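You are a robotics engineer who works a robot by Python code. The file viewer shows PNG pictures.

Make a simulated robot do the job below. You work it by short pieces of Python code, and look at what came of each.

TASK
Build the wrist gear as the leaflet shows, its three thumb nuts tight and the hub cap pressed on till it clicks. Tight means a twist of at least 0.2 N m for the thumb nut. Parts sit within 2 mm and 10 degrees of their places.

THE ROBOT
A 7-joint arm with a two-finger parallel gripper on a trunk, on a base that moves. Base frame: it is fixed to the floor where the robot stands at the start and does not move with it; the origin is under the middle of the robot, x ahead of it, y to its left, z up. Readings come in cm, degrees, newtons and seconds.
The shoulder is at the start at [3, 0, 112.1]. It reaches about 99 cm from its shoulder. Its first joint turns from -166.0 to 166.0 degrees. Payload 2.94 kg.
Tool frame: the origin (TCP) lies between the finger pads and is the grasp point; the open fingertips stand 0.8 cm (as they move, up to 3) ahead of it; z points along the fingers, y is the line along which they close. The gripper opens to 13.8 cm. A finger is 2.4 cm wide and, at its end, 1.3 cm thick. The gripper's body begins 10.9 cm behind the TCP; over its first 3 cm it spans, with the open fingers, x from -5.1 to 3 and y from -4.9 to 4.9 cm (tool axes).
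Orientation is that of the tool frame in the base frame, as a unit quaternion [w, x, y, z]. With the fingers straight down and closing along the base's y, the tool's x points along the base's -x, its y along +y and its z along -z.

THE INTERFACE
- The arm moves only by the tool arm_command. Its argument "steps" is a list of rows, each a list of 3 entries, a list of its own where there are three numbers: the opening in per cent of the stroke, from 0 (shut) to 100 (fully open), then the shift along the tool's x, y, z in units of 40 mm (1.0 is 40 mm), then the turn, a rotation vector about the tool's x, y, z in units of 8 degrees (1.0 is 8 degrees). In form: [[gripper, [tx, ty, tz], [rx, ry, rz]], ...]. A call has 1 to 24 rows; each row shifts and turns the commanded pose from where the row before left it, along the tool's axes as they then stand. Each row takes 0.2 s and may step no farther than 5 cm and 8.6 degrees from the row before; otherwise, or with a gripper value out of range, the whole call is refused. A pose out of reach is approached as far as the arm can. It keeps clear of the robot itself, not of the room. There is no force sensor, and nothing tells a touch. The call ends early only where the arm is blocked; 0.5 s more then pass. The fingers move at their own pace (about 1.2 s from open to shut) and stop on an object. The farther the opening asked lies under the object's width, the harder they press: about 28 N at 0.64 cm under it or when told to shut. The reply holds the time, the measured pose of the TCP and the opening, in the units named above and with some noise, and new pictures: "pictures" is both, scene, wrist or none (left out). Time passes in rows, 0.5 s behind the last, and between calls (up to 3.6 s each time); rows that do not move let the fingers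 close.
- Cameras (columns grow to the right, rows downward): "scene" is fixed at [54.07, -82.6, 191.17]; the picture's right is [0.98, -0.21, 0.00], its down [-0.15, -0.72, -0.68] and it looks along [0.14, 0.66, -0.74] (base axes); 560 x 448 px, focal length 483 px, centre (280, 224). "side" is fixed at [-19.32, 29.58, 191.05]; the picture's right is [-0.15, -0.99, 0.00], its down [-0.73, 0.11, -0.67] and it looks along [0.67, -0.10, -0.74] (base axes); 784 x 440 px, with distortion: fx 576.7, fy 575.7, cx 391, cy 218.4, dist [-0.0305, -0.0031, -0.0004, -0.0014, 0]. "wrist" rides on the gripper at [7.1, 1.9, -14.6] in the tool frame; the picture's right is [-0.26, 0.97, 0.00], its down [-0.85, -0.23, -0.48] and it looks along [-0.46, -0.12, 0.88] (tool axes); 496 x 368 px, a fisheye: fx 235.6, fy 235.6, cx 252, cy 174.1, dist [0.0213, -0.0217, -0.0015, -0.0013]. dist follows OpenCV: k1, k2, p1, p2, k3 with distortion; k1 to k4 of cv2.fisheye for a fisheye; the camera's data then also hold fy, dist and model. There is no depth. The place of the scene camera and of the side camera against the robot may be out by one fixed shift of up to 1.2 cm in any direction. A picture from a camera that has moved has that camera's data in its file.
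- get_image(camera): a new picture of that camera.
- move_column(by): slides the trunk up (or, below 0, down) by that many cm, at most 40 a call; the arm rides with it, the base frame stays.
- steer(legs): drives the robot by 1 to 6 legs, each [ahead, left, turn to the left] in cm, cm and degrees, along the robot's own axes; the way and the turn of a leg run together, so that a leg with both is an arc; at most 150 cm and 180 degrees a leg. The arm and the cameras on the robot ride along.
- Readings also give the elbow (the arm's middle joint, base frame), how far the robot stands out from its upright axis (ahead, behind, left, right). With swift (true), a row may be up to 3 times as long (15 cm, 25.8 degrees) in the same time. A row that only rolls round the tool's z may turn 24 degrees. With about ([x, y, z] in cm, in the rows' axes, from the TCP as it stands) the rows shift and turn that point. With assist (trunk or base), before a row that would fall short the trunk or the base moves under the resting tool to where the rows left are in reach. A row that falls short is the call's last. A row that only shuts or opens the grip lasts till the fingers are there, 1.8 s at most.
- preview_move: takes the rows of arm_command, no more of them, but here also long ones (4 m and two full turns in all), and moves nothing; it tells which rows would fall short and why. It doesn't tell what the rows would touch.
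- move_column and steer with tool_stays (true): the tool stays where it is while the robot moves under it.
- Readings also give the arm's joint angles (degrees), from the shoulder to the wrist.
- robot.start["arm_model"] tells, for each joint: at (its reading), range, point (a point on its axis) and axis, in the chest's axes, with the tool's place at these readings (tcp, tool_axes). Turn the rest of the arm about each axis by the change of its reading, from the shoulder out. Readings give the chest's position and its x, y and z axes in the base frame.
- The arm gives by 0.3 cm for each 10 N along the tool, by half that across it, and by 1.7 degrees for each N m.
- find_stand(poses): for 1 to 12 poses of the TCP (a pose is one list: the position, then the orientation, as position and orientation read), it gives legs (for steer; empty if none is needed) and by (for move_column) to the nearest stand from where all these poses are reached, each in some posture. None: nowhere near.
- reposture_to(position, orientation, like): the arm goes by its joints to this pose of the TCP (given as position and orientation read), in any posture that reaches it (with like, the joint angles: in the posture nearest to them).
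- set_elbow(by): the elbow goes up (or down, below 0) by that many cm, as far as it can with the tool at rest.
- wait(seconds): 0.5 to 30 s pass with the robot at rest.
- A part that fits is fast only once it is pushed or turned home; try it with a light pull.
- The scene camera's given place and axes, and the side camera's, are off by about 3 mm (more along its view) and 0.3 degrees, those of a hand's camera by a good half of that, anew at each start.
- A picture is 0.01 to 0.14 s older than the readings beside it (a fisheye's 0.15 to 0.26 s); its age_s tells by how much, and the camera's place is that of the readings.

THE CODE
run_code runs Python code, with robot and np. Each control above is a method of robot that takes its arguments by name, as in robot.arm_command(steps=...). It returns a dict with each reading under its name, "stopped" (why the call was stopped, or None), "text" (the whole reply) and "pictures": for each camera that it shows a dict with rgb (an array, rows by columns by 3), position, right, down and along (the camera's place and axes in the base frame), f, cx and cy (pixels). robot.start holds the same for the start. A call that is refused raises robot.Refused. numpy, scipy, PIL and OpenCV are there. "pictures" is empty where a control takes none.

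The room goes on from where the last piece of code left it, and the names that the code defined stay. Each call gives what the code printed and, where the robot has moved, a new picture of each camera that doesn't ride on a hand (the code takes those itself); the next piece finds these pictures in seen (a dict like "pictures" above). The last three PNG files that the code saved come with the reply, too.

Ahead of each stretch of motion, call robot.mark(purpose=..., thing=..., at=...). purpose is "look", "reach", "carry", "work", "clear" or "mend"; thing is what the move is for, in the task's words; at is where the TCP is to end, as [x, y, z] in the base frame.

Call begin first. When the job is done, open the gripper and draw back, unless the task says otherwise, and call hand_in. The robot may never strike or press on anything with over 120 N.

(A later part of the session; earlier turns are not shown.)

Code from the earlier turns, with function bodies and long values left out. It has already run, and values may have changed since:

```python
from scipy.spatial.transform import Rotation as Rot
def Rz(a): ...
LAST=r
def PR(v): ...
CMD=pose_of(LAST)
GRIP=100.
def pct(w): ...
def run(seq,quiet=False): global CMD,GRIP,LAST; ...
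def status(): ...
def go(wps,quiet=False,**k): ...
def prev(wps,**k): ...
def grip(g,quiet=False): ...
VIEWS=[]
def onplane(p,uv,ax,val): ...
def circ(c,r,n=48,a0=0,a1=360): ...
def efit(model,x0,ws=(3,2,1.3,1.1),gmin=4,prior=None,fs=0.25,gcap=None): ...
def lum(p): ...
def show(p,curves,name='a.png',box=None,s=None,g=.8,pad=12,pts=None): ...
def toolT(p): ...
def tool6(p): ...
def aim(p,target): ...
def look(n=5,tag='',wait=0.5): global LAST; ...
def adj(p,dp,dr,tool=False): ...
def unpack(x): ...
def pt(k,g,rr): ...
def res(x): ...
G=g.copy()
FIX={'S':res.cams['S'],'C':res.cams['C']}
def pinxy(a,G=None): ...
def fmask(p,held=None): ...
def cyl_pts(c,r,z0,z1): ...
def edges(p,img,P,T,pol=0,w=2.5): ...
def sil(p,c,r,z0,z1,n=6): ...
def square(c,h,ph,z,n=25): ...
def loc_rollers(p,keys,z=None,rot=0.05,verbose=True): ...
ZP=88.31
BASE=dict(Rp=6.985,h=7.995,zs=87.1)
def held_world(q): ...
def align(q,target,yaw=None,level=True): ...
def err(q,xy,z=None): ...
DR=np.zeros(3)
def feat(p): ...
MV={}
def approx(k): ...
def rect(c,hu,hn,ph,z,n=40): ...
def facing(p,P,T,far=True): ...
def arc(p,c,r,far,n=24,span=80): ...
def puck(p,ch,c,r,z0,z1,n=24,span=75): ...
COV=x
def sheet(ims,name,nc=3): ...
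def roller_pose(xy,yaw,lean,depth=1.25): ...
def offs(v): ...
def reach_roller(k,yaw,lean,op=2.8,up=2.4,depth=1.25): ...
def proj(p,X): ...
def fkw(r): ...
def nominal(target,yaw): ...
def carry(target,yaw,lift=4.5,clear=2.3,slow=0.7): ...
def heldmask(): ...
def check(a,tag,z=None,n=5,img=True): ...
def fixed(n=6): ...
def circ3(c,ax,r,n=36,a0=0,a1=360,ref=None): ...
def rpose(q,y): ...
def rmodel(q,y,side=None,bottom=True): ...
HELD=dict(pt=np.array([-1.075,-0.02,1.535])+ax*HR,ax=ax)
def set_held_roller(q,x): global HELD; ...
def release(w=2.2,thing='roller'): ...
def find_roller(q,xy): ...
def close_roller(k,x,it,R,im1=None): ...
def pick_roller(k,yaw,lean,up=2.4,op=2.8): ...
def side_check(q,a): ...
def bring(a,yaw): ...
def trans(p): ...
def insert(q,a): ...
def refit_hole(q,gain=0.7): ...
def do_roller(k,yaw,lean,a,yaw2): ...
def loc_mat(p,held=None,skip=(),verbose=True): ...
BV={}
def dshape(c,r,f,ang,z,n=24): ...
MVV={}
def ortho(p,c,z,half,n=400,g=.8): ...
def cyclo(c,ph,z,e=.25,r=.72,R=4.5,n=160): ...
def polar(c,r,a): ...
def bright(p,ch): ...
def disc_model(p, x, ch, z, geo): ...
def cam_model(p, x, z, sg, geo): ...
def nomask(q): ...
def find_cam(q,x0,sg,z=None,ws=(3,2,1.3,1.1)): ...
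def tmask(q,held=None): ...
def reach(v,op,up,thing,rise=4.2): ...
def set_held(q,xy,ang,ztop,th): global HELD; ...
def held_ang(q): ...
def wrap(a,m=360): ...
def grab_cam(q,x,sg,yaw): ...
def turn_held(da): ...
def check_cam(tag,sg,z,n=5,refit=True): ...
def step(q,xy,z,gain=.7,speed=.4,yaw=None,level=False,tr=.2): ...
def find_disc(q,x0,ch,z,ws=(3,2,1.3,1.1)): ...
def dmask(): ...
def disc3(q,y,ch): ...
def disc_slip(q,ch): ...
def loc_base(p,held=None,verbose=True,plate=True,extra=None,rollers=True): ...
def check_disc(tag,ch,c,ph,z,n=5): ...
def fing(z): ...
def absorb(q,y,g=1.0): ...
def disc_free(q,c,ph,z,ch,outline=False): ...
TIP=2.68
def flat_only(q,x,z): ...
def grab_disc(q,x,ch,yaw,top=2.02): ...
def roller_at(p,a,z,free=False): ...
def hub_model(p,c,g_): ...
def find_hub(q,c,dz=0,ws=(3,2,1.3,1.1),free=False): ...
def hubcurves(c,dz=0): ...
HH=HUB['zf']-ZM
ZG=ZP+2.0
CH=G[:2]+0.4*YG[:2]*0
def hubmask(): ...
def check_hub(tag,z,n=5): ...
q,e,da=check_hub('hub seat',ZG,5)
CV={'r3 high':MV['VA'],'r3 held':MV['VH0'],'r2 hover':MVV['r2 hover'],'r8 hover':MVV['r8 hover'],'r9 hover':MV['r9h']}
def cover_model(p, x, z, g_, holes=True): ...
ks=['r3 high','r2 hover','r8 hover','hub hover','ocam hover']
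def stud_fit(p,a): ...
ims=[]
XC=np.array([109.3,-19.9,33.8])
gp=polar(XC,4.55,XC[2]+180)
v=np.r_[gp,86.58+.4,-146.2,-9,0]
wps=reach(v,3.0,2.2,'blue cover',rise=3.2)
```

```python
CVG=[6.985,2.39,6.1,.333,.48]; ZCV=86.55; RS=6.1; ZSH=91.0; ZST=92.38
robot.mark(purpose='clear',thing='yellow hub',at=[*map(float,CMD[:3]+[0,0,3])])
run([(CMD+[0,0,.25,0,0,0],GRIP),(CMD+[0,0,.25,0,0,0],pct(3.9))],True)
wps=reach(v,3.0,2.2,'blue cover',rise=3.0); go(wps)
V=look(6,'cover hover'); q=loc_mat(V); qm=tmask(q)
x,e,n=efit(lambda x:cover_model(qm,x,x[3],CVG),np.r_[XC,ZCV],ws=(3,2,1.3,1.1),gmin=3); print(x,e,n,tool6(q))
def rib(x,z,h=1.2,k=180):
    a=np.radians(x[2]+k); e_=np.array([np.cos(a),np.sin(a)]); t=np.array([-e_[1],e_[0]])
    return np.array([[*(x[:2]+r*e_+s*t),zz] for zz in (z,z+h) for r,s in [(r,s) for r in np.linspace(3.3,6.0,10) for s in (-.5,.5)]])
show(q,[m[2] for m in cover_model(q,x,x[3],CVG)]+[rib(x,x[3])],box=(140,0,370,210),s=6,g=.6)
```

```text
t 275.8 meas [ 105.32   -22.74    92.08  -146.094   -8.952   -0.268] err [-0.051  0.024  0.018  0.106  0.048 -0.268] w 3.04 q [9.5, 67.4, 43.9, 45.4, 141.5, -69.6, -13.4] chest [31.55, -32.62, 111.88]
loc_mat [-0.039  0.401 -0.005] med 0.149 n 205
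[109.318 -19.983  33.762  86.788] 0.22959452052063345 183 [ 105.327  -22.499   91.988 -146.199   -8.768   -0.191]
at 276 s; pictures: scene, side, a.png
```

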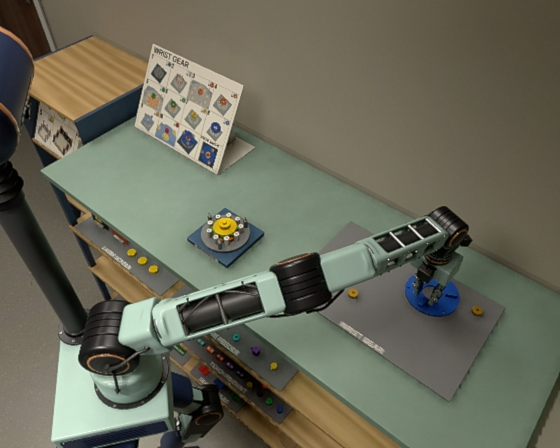

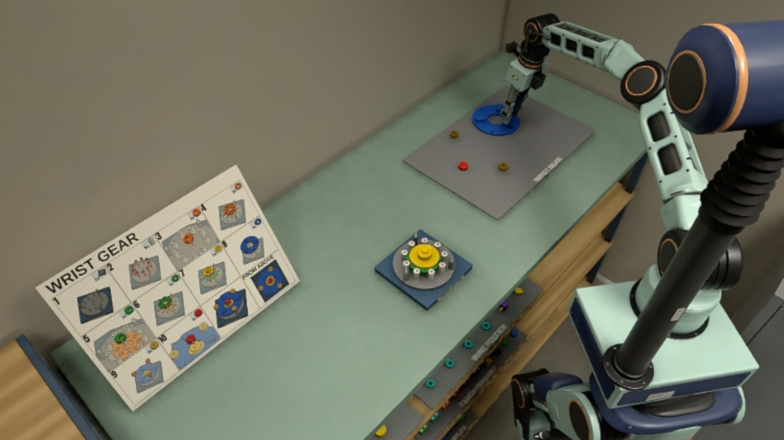

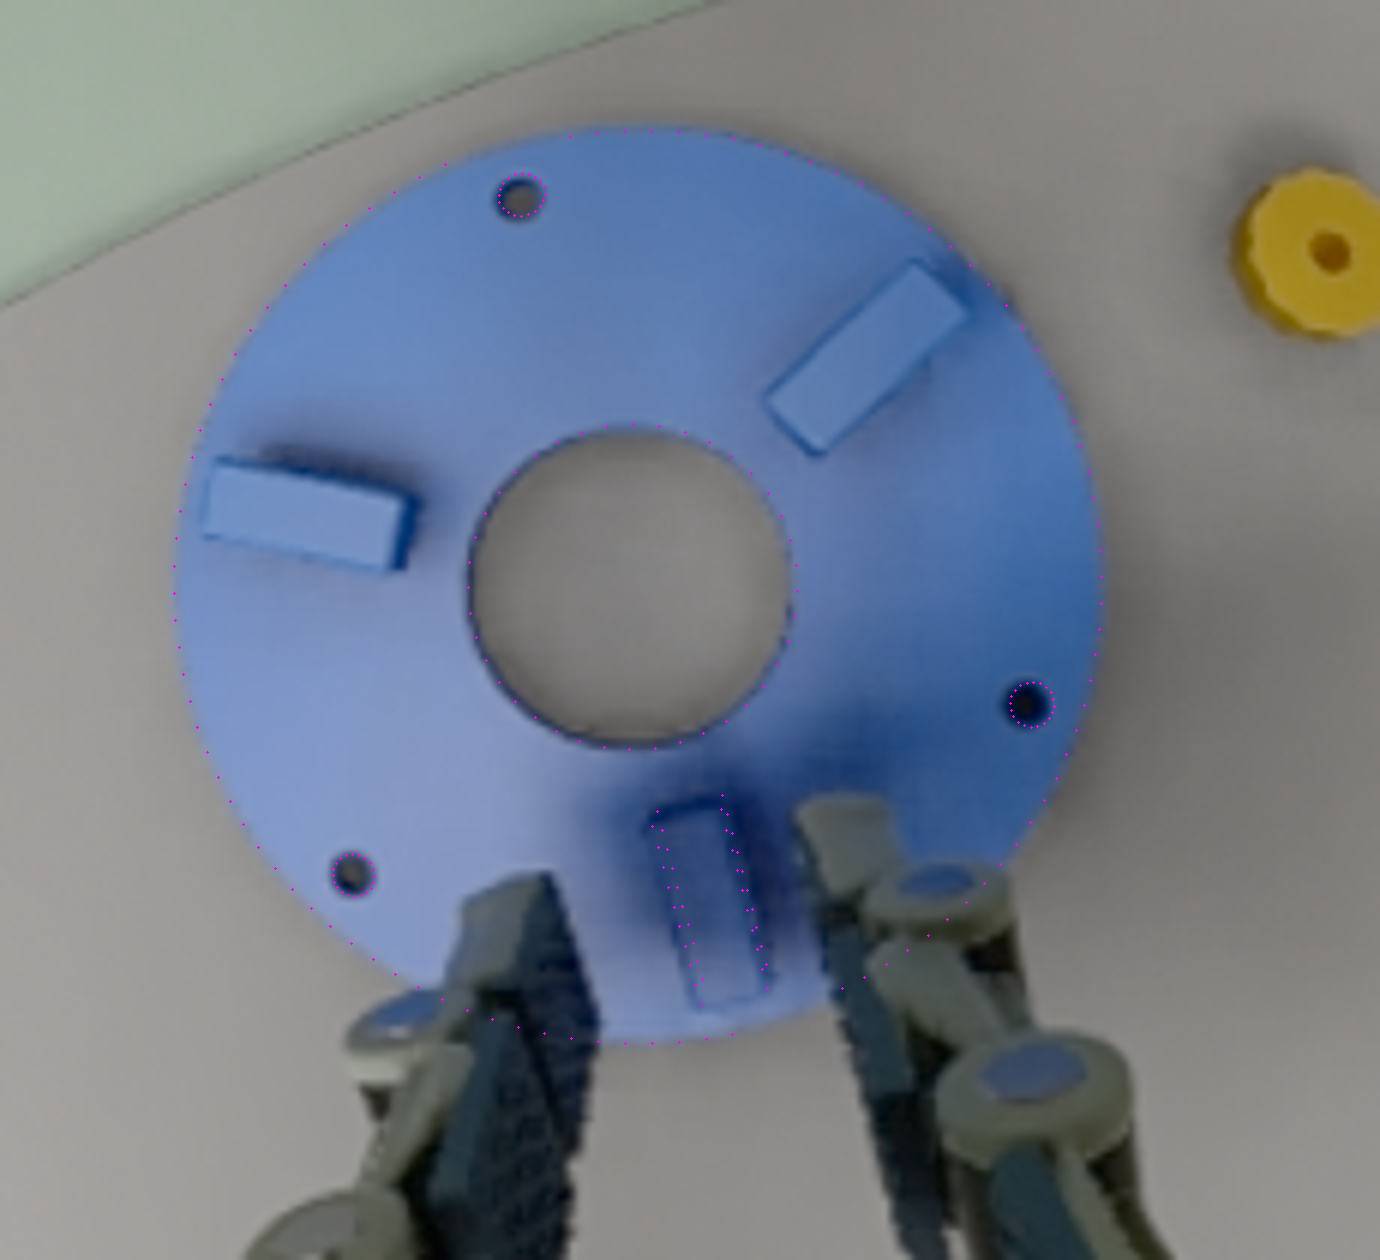

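```python
import inspect
V=look(5,'cover hover2',wait=0); feat(V); V['mask']=tmask(V) if False else fmask(V,None)
print(tool6(V), CMD)
q0=adj(V,np.zeros(3),DR)
def mdl(y): return cover_model(q0,y[:3],y[3],CVG)
y,e,n=efit(mdl,np.array([109.3,-19.9,33.8,86.6]),ws=(6,3,1.5,1.1)); print(y,e,n,tool6(q0))
show(q0,[m[2] for m in mdl(y)]+[rib(y,y[3])],'a.png',box=(0,0,496,368),s=2)
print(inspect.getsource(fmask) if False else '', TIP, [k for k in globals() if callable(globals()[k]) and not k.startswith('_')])
```

```text
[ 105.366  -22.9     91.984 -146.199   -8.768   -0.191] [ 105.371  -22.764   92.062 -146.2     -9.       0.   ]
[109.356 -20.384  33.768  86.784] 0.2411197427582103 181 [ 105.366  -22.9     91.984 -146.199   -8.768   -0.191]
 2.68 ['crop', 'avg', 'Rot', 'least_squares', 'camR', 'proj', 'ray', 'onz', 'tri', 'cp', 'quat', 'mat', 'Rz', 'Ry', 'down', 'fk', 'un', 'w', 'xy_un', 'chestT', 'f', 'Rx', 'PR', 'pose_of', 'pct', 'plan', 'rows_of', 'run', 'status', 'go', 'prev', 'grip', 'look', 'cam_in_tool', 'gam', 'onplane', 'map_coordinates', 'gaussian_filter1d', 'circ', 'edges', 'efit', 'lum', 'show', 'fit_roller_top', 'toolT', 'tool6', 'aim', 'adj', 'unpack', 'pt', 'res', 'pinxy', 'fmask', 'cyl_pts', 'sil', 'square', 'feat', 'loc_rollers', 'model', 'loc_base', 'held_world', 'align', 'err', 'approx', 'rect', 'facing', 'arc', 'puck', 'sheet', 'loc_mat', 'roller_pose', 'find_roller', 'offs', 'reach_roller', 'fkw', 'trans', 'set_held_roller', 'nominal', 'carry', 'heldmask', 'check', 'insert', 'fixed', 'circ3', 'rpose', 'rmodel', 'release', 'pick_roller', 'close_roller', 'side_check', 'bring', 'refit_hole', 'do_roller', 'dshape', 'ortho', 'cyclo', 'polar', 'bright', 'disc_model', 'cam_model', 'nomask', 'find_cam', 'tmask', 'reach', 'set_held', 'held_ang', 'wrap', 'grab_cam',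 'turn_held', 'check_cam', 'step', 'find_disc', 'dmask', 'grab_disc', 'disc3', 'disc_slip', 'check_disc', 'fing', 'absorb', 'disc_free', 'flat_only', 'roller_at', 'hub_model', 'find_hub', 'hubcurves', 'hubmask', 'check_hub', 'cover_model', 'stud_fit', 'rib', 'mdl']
at 276 s; pictures: a.png
```

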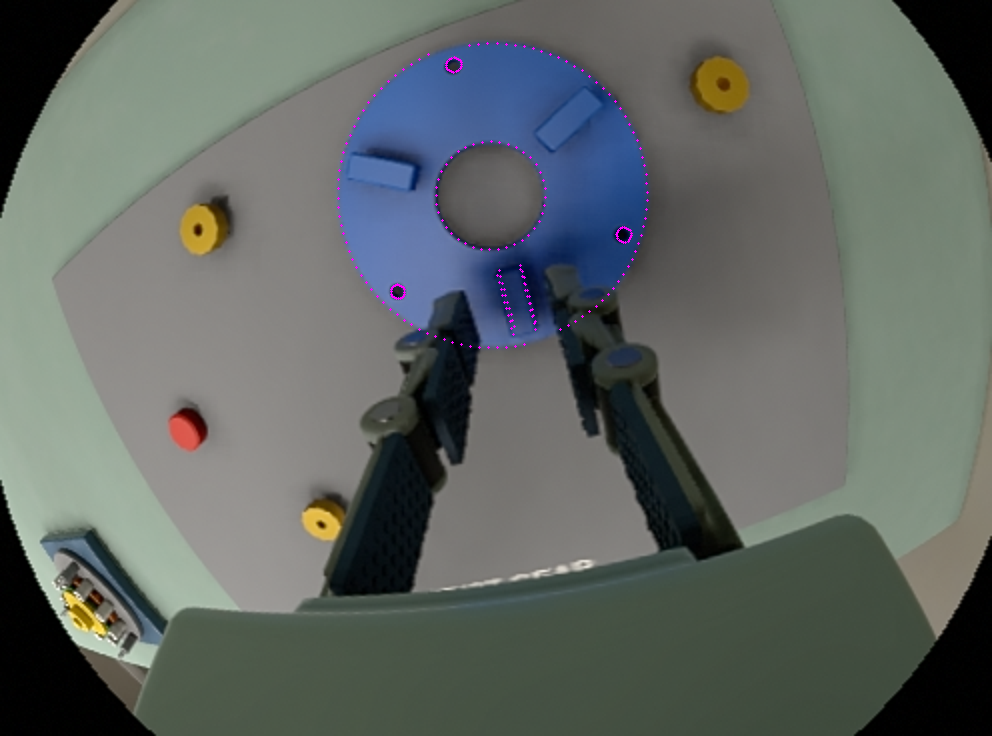

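```python
gp=polar(y,4.55,y[2]+180); yaw=y[2]-180
v=np.array([0,0,0,yaw,-9,0.]); v[:3]=np.r_[gp,y[3]+0.30]-TIP*PR(v)[:,2]
t=aim(q0,v); print(v,t)
robot.mark(purpose='reach',thing='cover',at=[*map(float,t[:3])])
go([(t,None,0.9)])
V=look(5,'cover low'); feat(V); V['mask']=fmask(V,None); q0=adj(V,np.zeros(3),DR)
y2,e,n=efit(mdl,y.copy(),ws=(6,3,1.5,1.1)); print(y2,e,n,tool6(q0))
tp,R=toolT(q0); ft=tp+TIP*R[:,2]; d=ft[:2]-y2[:2]; a=np.radians(y2[2]+180); print('r',d@[np.cos(a),np.sin(a)],'t',d@[-np.sin(a),np.cos(a)],'h',ft[2]-y2[3])
show(q0,[m[2] for m in mdl(y2)]+[rib(y2,y2[3])],'a.png',box=(100,0,400,260),s=4)
```

```text
[ 105.225  -23.146   89.731 -146.232   -9.       0.   ] [ 105.229  -23.011   89.809 -146.234   -9.232    0.191]
t 277.2 meas [ 105.26   -23.01    89.76  -146.528   -9.149    0.237] err [ 0.031  0.001 -0.049 -0.294  0.083  0.046] w 3.04 q [10.4, 68.1, 43.4, 48.6, 140.6, -66.0, -12.0] chest [31.55, -32.63, 111.88]
[109.408 -20.461  33.585  86.779] 0.24688226591826207 168 [ 105.327  -23.219   89.74  -146.543   -9.157    0.224]
r 4.499177655286537 t 0.051758051106145196 h 0.3145044896125597
at 278 s; pictures: scene, side, a.png
```

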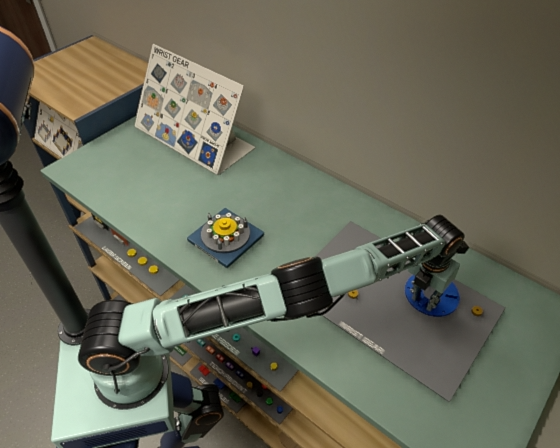

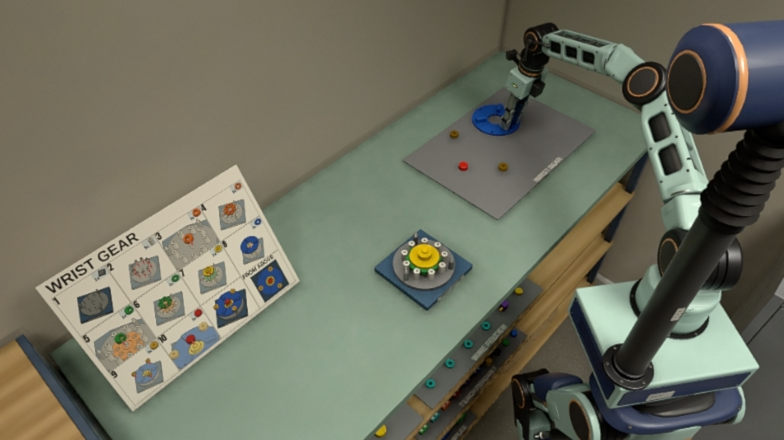

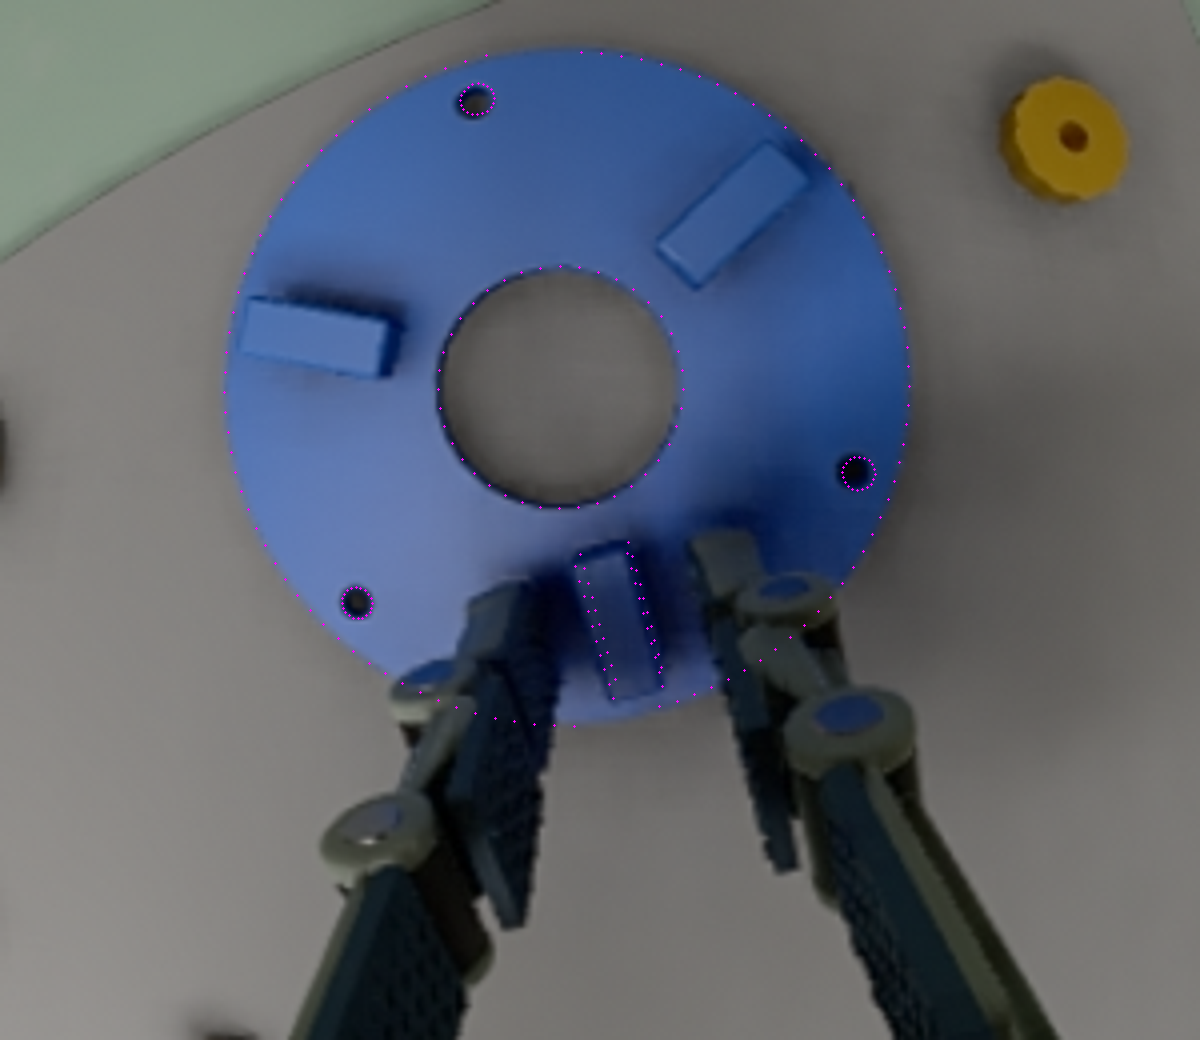

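```python
VN3=[VIEWS[-2],VIEWS[-1]]
grip(pct(0.2))
V=look(6,'cover gripped'); feat(V); V['mask']=fmask(V,None); q0=adj(V,np.zeros(3),DR)
y3,e,n=efit(mdl,y2.copy(),ws=(6,3,1.5,1.1)); print(y3,e,n,tool6(q0), LAST['gripper_width'])
def cover_pts(c,ax,ph):
    ax=np.array(ax,float); ax/=np.linalg.norm(ax)
    Rm=Rot.from_rotvec(np.cross([0,0,1],ax)).as_matrix()
    return Rm
def cover6(p,x,g_=CVG):
    # x: cx,cy,cz(top),phase,tx,ty (deg)
    Rm=Rot.from_rotvec(np.radians([x[4],x[5],0])).as_matrix(); c=np.array(x[:3])
    out=[]
    for (pp,img,P,T,pol) in cover_model(p,[x[0],x[1],x[3]],x[2],g_):
        out.append((pp,img,(P-c)@Rm.T+c,T@Rm.T,pol))
    return out
x6,e,n=efit(lambda x:cover6(q0,x),np.r_[y3[:2],y3[3],y3[2],0,0],ws=(3,1.5,1.1)); print(x6,e,n)
show(q0,[m[2] for m in mdl(y3)]+[rib(y3,y3[3])],'a.png',box=(100,0,400,260),s=4)
```

```text
t 278.4 meas [ 105.26   -22.97    89.77  -146.389   -9.297    0.171] err [ 0.031  0.041 -0.039 -0.156 -0.065 -0.02 ] w 1.21 q [10.5, 68.0, 43.4, 48.7, 140.6, -65.9, -12.0] chest [31.56, -32.61, 111.88]
[109.46  -20.536  33.581  86.777] 0.2809875373205257 172 [ 105.328  -23.229   89.736 -146.518   -9.195    0.24 ] 1.21
[109.432 -20.468  86.794  33.717  -1.768  -0.347] 0.1895444270841673 178
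at 279 s; pictures: scene, side, a.png
```

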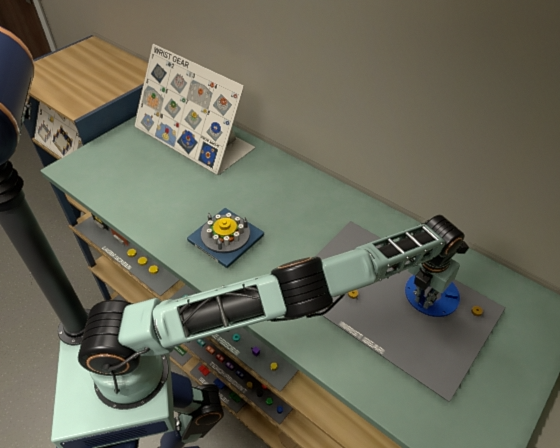

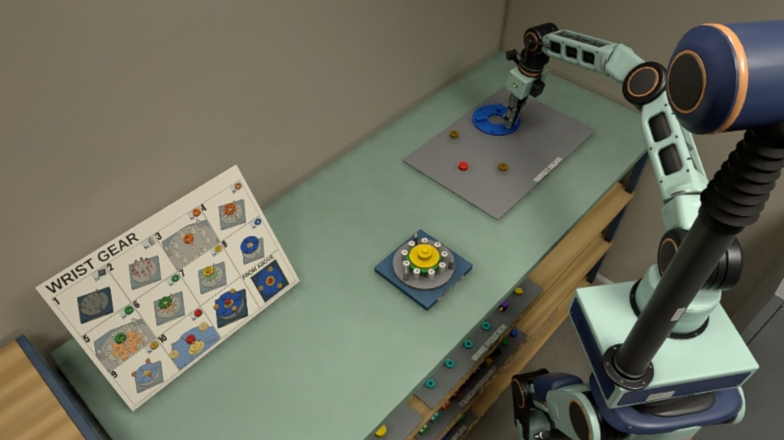

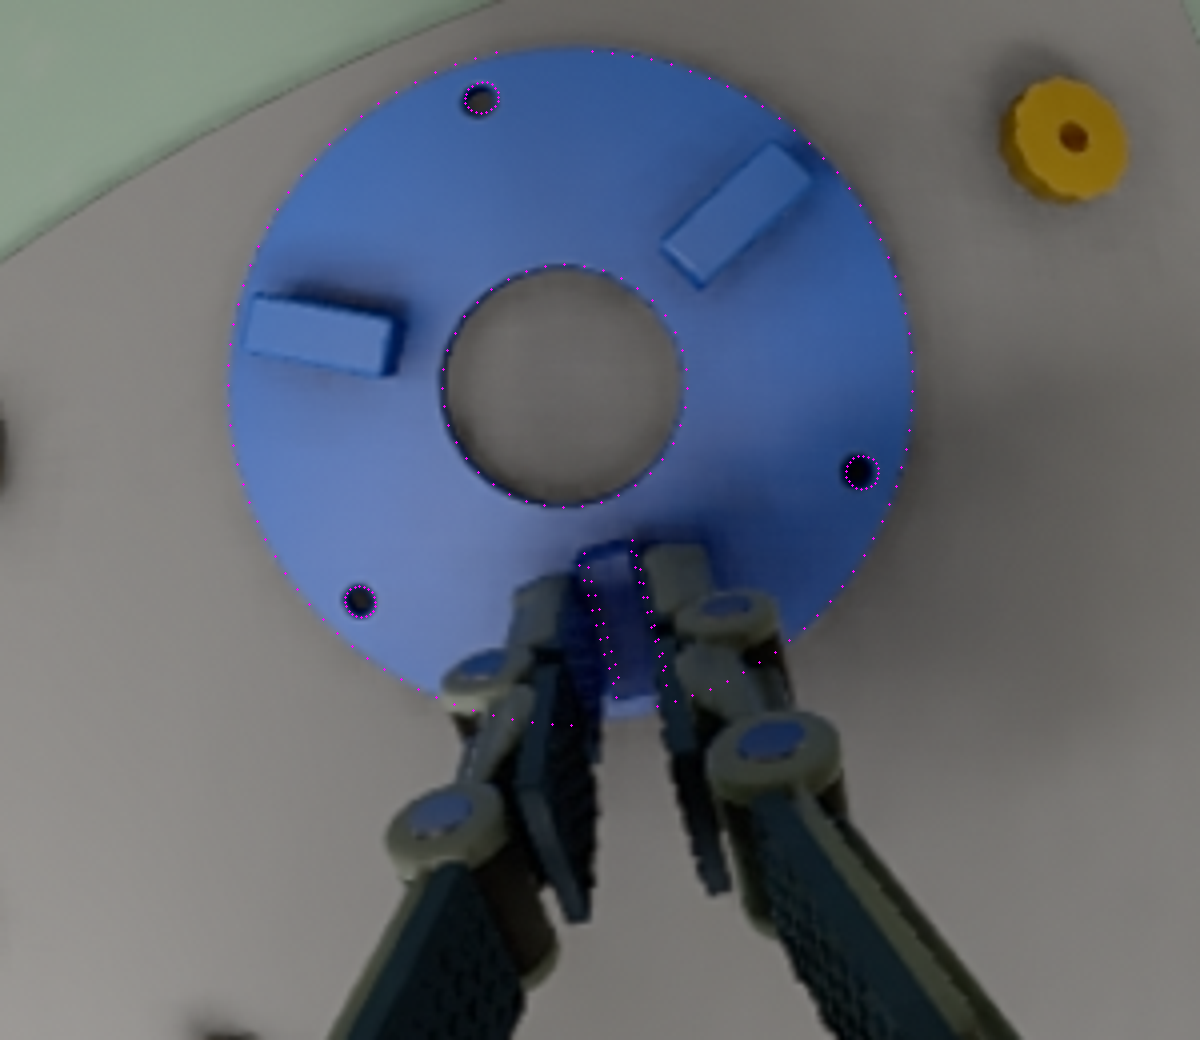

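```python
VG=V
for p in VIEWS[-4:]:
    qq=adj(p,np.zeros(3),DR)
    xx,e,n=efit(lambda x:cover6(qq,x),np.r_[y2[:2],y2[3],y2[2],0,0],ws=(6,3,1.5,1.1)); print(p['tag'],xx,e,n,tool6(qq))
# joint fit of geometry in the three unloaded views, tilt 0
PV=[adj(p,np.zeros(3),DR) for p in VIEWS[-4:-1]]
def jm(u):
    g_=[u[0],u[1],6.1,u[2],u[3]]; o=[]
    for i,p in enumerate(PV): o+=cover_model(p,[u[5+3*i],u[6+3*i],u[4]],u[7+3*i],g_)
    return o
u,e,n=efit(jm,np.r_[6.985,2.39,.333,.48,33.7,np.tile([109.38,-20.4,86.78],3)],ws=(5,3,1.5,1.1)); print(u,e,n)
show(PV[2],[m[2] for m in jm(u)[12:]],'a.png',box=(150,5,335,190),s=6)
```

```text
cover hover [109.32  -20.331  86.811  33.756  -1.595  -0.68 ] 0.18562760720778645 180 [ 105.366  -22.9     91.984 -146.199   -8.768   -0.191]
cover hover2 [109.32  -20.33   86.813  33.77   -1.612  -0.65 ] 0.18642859288028604 180 [ 105.366  -22.9     91.984 -146.199   -8.768   -0.191]
cover low [109.382 -20.394  86.807  33.947  -1.76   -0.268] 0.1588403055238211 173 [ 105.327  -23.219   89.74  -146.543   -9.157    0.224]
cover gripped [109.432 -20.468  86.794  33.717  -1.768  -0.348] 0.1894943806591547 178 [ 105.328  -23.229   89.736 -146.518   -9.195    0.24 ]
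[  6.987   2.417   0.355   0.004  33.778 109.311 -20.329  86.604 109.311 -20.329  86.605 109.369 -20.388  86.596] 0.06366874575842221 537
at 279 s; pictures: a.png
```

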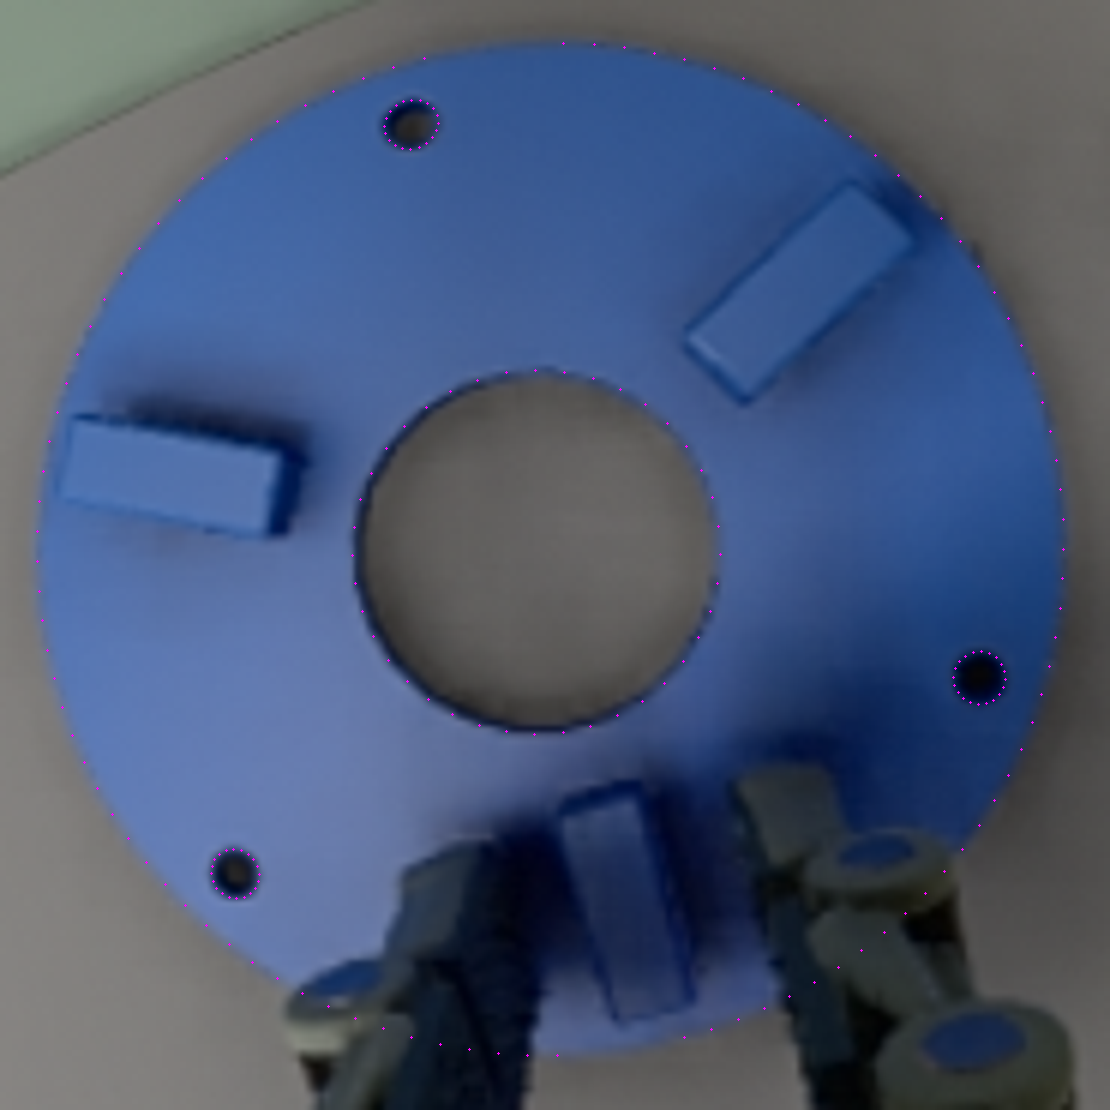

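```python
CVG=[6.987,2.417,6.1,0.355,0.0]; TCV=0.57
def cover6(p,x):
    Rm=Rot.from_rotvec(np.radians([x[4],x[5],0])).as_matrix(); c=np.array(x[:3]); z=x[2]
    L=[(p['BR'],*circ([x[0],x[1],z],CVG[0],120),1),(p['rgbf'],*circ([x[0],x[1],z],CVG[1],40),0)]+[(p['rgbf'],*circ([*polar(x,6.1,x[3]+120*j),z],CVG[3],20),0) for j in range(3)]
    return [(p,img,(P-c)@Rm.T+c,T@Rm.T,pol) for img,P,T,pol in L]
for p in VIEWS[-3:]:
    qq=adj(p,np.zeros(3),DR)
    xx,e,n=efit(lambda x:cover6(qq,x),np.r_[109.4,-20.45,86.6,33.7,0,0],ws=(4,3,1.5,1.1)); print(p['tag'],xx,e,n)
def set_cover(q,x):
    global HELD
    tp,R=toolT(q); Rm=Rot.from_rotvec(np.radians([x[4],x[5],0])).as_matrix(); up=Rm[:,2]
    d=Rm@[np.cos(np.radians(x[3])),np.sin(np.radians(x[3])),0]
    HELD=dict(pt=R.T@(np.array(x[:3])-TCV*up-tp),ax=R.T@(-up),dir=R.T@d,th=TCV)
def cover_x(q):
    c,ax=held_world(q); up=-ax; rv=np.degrees(np.cross([0,0,1],up)); return np.r_[c+TCV*up,held_ang(q),rv[0],rv[1]]
set_cover(qq,xx); H0=dict(HELD); print(HELD,cover_x(qq))
COVER_ON_MAT=False
yawp=CMD[3]+wrap(G[2]+60-xx[3]); print(yawp)
tgt=[G[0],G[1],93.1]
t=nominal(tgt,yawp); print('nominal',t)
```

```text
cover hover2 [109.316 -20.329  86.605  33.761   0.006   0.186] 0.0627689740293733 198
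cover low [109.371 -20.388  86.594  33.814   0.012   0.121] 0.06164209316715967 196
cover gripped [109.422 -20.464  86.59   33.651  -0.042   0.142] 0.05509432545991924 194
{'pt': array([ 4.281, -0.067,  4.458]), 'ax': array([-0.162, -0.005,  0.987]), 'dir': array([ 0.987, -0.004,  0.162]), 'th': 0.57} [109.422 -20.464  86.59   33.651  -0.042   0.142]
-171.5009915961183
nominal [  54.38    10.435   96.853 -171.501   -9.287    0.231]
at 279 s; pictures: none, as the robot has not moved
```

```python
robot.mark(purpose='carry',thing='cover',at=[float(t[0]),float(t[1]),float(t[2]-2.1)])
a=CMD.copy(); a[2]+=4.0
go([(a,None,1.6)],quiet=True)
V=look(3,'cover lifted',wait=0.5); feat(V); V['mask']=fmask(V,None); qq=adj(V,np.zeros(3),DR)
x0=cover_x(qq); xx,e,n=efit(lambda x:cover6(qq,x),x0,ws=(8,4,2,1.1)); print(x0,xx,e,n,LAST['gripper_width'])
show(qq,[m[2] for m in cover6(qq,xx)],'a.png',box=(100,0,400,260),s=4)
```

```text
[109.374 -20.623  90.921  33.648  -0.041   0.259] [109.382 -20.63   90.917  33.706   0.001   0.391] 0.10272395320218361 192 1.21
at 281 s; pictures: scene, side, a.png
```

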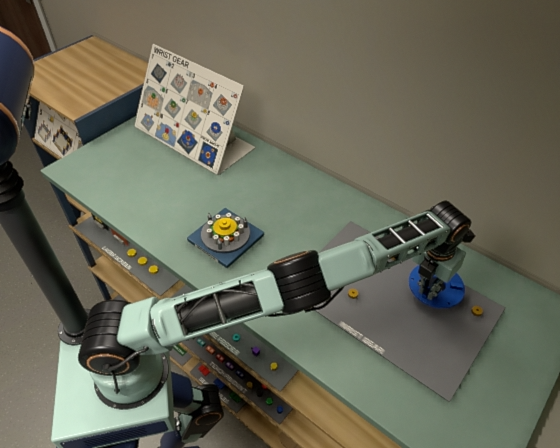

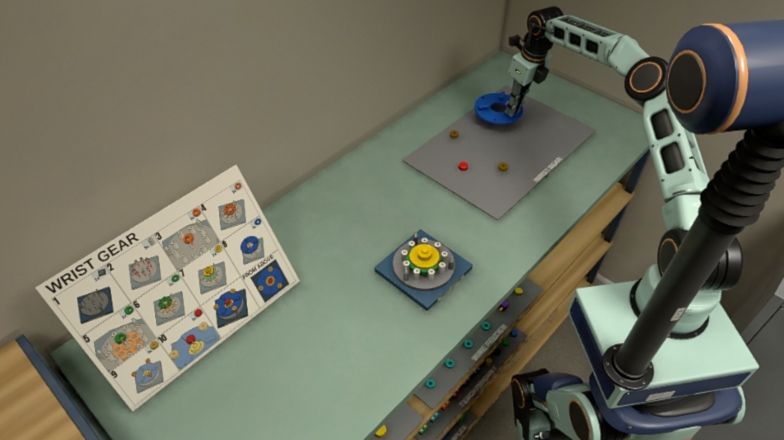

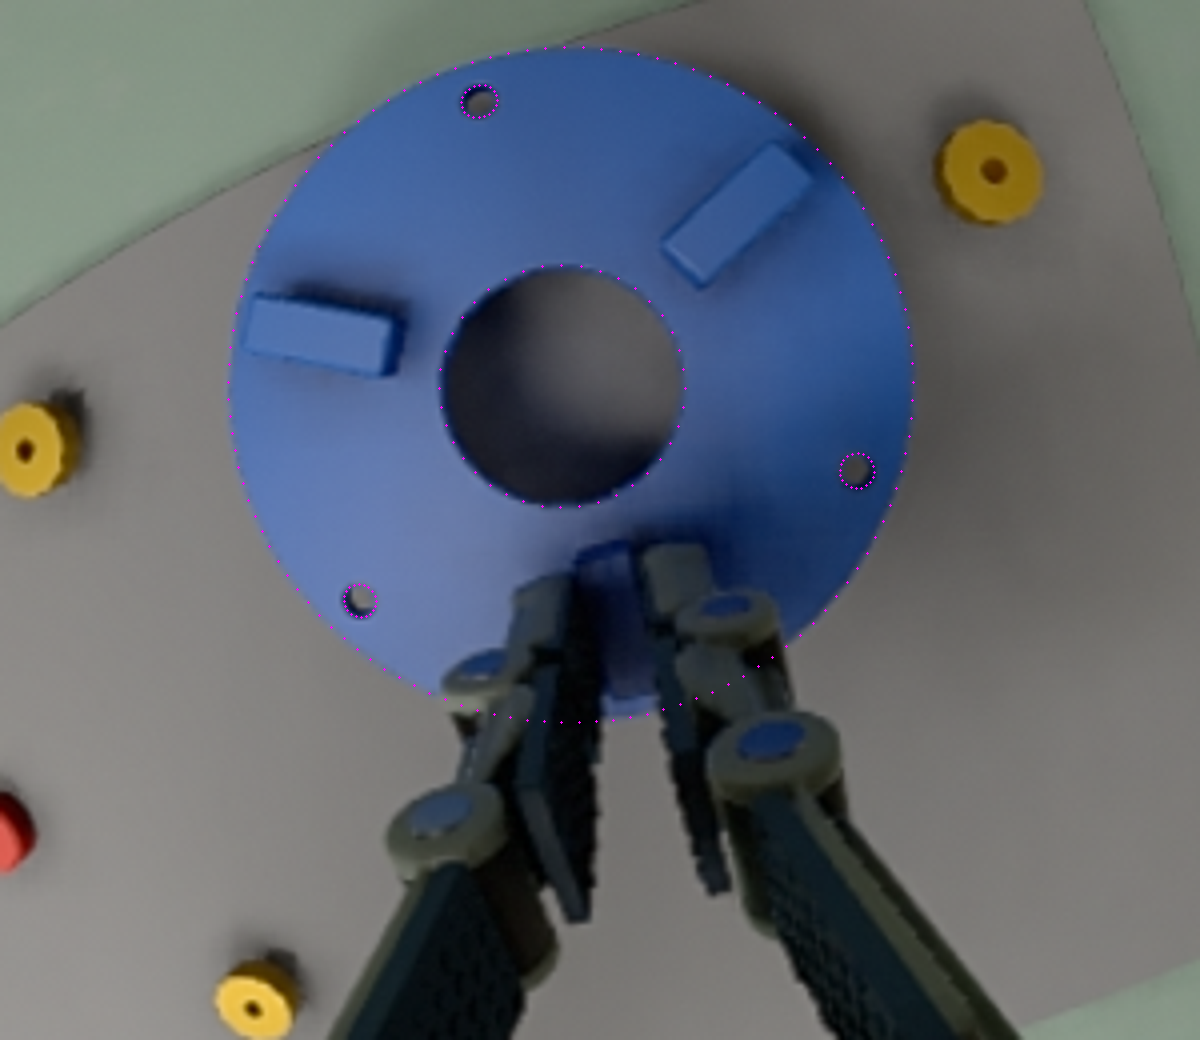

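```python
VN3.append(V)
a=CMD.copy(); m1=a+(t-a)*.3; m1[2]=t[2]+2.0; b=t.copy(); b[2]+=2.0; b2=t.copy(); b2[2]+=1.0
wps=[(m1,),(b,None,4.0),(b2,None,1.2),(t,None,0.7)]
print(prev(wps))
go(wps)
def cmask(p,x,grow=0.25):
    Rm=Rot.from_rotvec(np.radians([x[4],x[5],0])).as_matrix(); c=np.array(x[:3])
    P=circ([x[0],x[1],x[2]],CVG[0]+grow,60)[0]; P=np.vstack([P,P-[0,0,TCV]]); return (P-c)@Rm.T+c
def check_cover(tag,n=6,img=True):
    V=look(n,tag); feat(V); V['mask']=fmask(V,None); qq=adj(V,np.zeros(3),DR)
    xx,e,n=efit(lambda x:cover6(qq,x),cover_x(qq),ws=(5,2.5,1.5,1.1)); old=dict(HELD); set_cover(qq,xx)
    print('in-hand change',HELD['pt']-old['pt'],np.degrees(HELD['ax']-old['ax']),np.degrees(HELD['dir']-old['dir']),'fit',e,n)
    q=loc_base(V,cmask(qq,xx),plate=False); x=cover_x(q)
    print('cover',x,'dxy',x[:2]-G[:2],'dphi',wrap(x[3]-G[2]-60),'under',x[2]-TCV,'tool',tool6(q),'off',CMD-tool6(q))
    if img:
        st=[circ([*polar(G,RS,G[2]+60+120*j),ZST],0.3,16)[0] for j in range(3)]
        show(q,[m[2] for m in cover6(q,x)]+st+[square(G,BASE['h'],G[2],BASE['zs'],30)[0],circ([G[0],G[1],92.2],1.55,30)[0]],'a.png',box=(100,0,400,260),s=4)
    return V,q,x
V,q,x=check_cover('cover hover base')
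```

```text
20 rows; every row is in reach
None
t 284.8 meas [  54.47    10.33    96.96  -171.59    -9.423    0.118] err [ 0.09  -0.105  0.107 -0.089 -0.137 -0.113] w 1.21 q [-33.2, 28.0, 45.2, 109.7, 143.2, -51.9, 89.8] chest [31.57, -32.59, 111.89]
in-hand change [-0.001  0.027  0.013] [-0.04  -0.474 -0.011] [-0.007 -0.138  0.037] fit 0.0728323834890316 189
loc_base [0.041 0.351 0.092] med 0.133 n 37
cover [59.489 11.185 93.974  8.729  0.663  0.152] dxy [0.32  0.252] dphi 0.34575308807370675 under 93.40406560042099 tool [  54.598   10.436   97.122 -171.605   -9.324    0.077] off [-0.218 -0.001 -0.269  0.104  0.037  0.153]
at 285 s; pictures: scene, side, a.png
```

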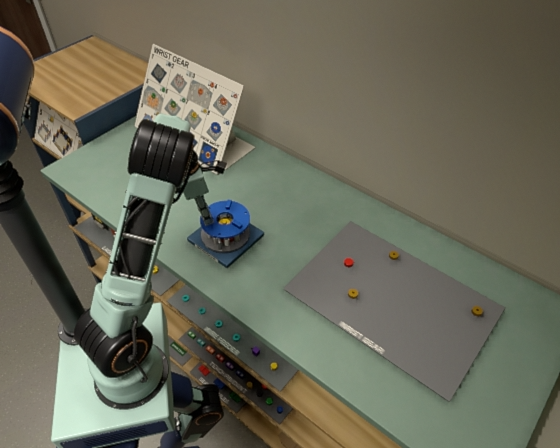

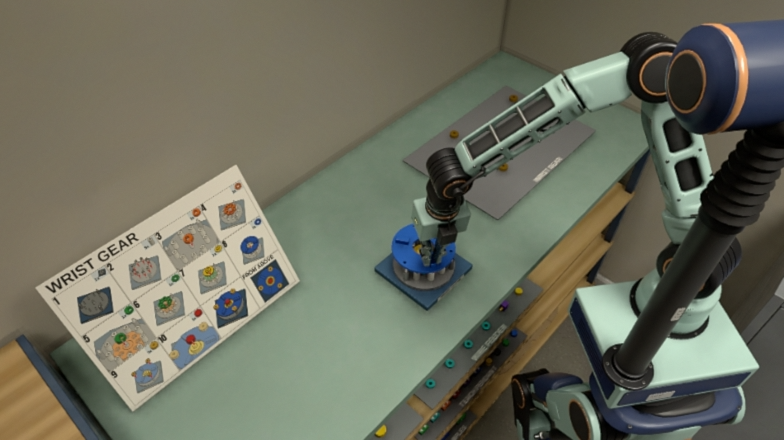

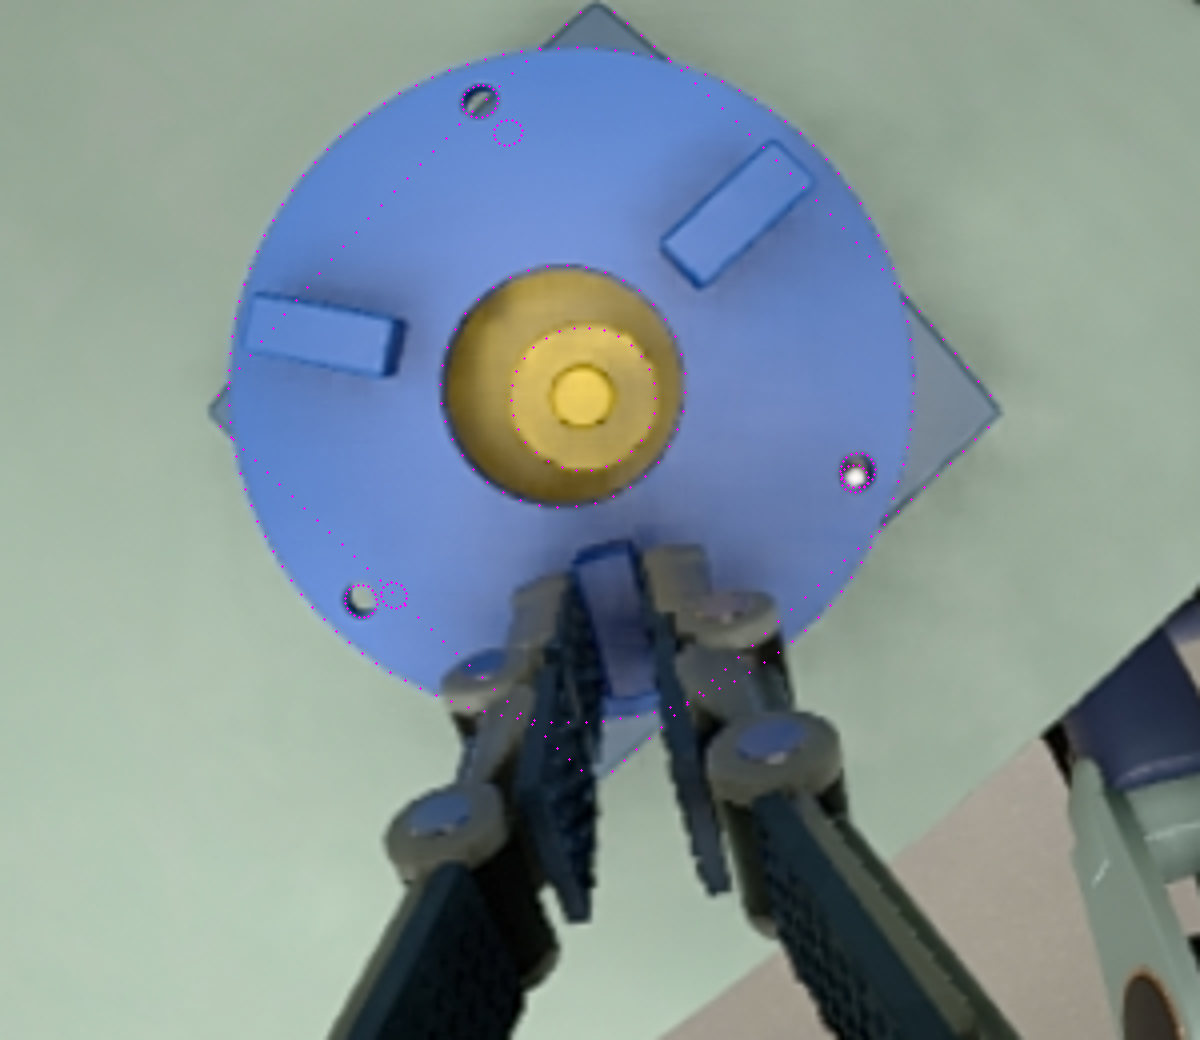

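```python
def yawadj(p,d,a):
    q=adj(p,np.array(d[:3]),DR); R_=Rz(a); c=np.array([G[0],G[1],90.])
    q=dict(q); q['position']=R_@(np.array(q['position'])-c)+c
    for k in ('right','down','along'): q[k]=R_@np.array(q[k])
    return q
def loc_cov(V,mask_pts,boss=True,verbose=True,free=False):
    feat(V); V['mask']=fmask(V,mask_pts)
    W=dict(V); W['mask']=fmask(V,None)
    def model(d):
        q=yawadj(V,d,d[3]); o=[(q,V['GB'],*square(G,BASE['h'],G[2],BASE['zs'],140),-1)]
        if boss:
            q2=yawadj(W,d,d[3]); c=G[:2]+(d[6:8] if free else 0)
            o+=[(q2,V['rgbf'],*circ([*c,92.2],d[4],40),0),(q2,V['rgbf'],*circ([*c,92.6],d[5],20),0)]
        return o
    d,e,n=efit(model,np.array([0,0,0,0,1.55,.62,0,0]),ws=(5,2.5,1.4,1.1),prior=lambda d:np.r_[d[:3]/.3*.05,d[3]/.3*.1,(d[4]-1.55),(d[5]-.62),d[6:]*.01])
    if verbose: print('loc_cov',d,'med %.3f n %d'%(e,n))
    return yawadj(V,d,d[3])
qq=adj(V,np.zeros(3),DR); cm=cmask(qq,cover_x(qq),0.15)
for boss,free in [(False,False),(True,True),(True,False)]:
    q=loc_cov(V,cm,boss,free=free); x=cover_x(q); print(x[:2]-G[:2],wrap(x[3]-G[2]-60),x[2]-TCV,x[4:])
st=[circ([*polar(G,RS,G[2]+60+120*j),ZST],0.3,16)[0] for j in range(3)]
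show(q,st+[square(G,BASE['h'],G[2],BASE['zs'],60)[0],circ([G[0],G[1],92.2],1.55,30)[0],circ([G[0],G[1],92.6],.62,20)[0]],'a.png',box=(145,-5,355,205),s=6)
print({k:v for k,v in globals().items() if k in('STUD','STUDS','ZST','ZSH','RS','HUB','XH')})
```

```text
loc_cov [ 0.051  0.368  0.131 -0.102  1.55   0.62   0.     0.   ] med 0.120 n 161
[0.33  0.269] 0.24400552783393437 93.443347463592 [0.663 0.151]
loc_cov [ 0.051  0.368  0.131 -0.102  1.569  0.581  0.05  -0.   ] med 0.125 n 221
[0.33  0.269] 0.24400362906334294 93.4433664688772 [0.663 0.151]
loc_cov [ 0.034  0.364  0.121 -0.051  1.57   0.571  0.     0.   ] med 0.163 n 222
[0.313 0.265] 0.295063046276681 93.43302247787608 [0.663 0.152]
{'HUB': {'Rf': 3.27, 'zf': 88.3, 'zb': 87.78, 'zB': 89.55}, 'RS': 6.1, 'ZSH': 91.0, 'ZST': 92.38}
at 285 s; pictures: a.png
```

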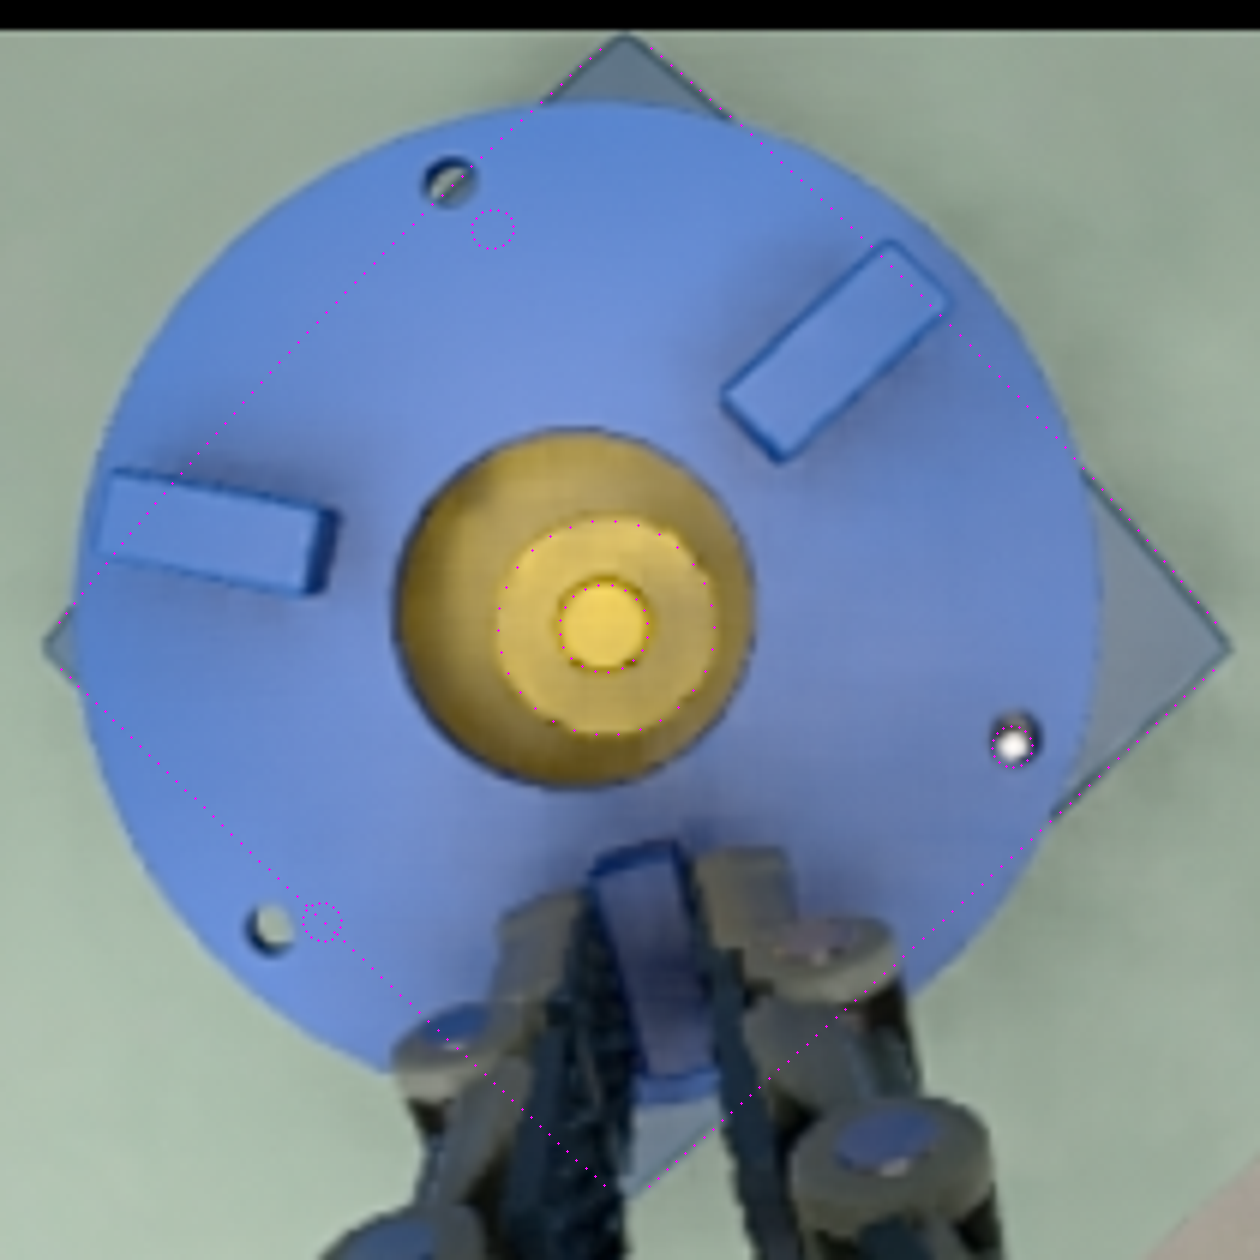

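```python
def check_cover(tag,n=6,img=True,upd=True):
    global HELD
    V=look(n,tag); feat(V); V['mask']=fmask(V,None); qq=adj(V,np.zeros(3),DR)
    xx,e,n=efit(lambda x:cover6(qq,x),cover_x(qq),ws=(5,2.5,1.5,1.1)); old=dict(HELD); set_cover(qq,xx)
    print('in-hand vs grasp',HELD['pt']-H0['pt'],np.degrees(HELD['ax']-H0['ax']),np.degrees(HELD['dir']-H0['dir']),'fit',e,n)
    q=loc_cov(V,cmask(qq,xx,.15),True,free=True); x=cover_x(q)
    print('cover dxy',x[:2]-G[:2],'dphi %.2f under %.3f'%(wrap(x[3]-G[2]-60),x[2]-TCV),'tilt',x[4:],'off',CMD-tool6(q))
    if img:
        st=[circ([*polar(G,RS,G[2]+60+120*j),ZST],0.3,16)[0] for j in range(3)]
        show(q,st+[square(G,BASE['h'],G[2],BASE['zs'],60)[0],circ([G[0],G[1],92.2],1.55,30)[0]],'a.png',box=(145,-5,355,205),s=6)
    return V,q,x
HELD['ax']=(HELD['ax']+H0['ax'])/2
step(q,G[:2],92.7,gain=.9,speed=.4,yaw=-wrap(x[3]-G[2]-60),level=True,tr=.3)
V,q,x=check_cover('cover 92.7')
```

```text
in-hand vs grasp [-0.002  0.021  0.003] [ 0.012 -0.219  0.   ] [ 0.002  0.034 -0.012] fit 0.07159345055940089 182
loc_cov [ 0.064  0.32   0.105  0.061  1.562  0.578  0.058 -0.012] med 0.112 n 251
cover dxy [0.041 0.147] dphi 0.12 under 92.480 tilt [-0.136  0.22 ] off [-0.199 -0.165 -0.092 -0.147 -0.233  0.068]
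at 287 s; pictures: scene, side, a.png
```

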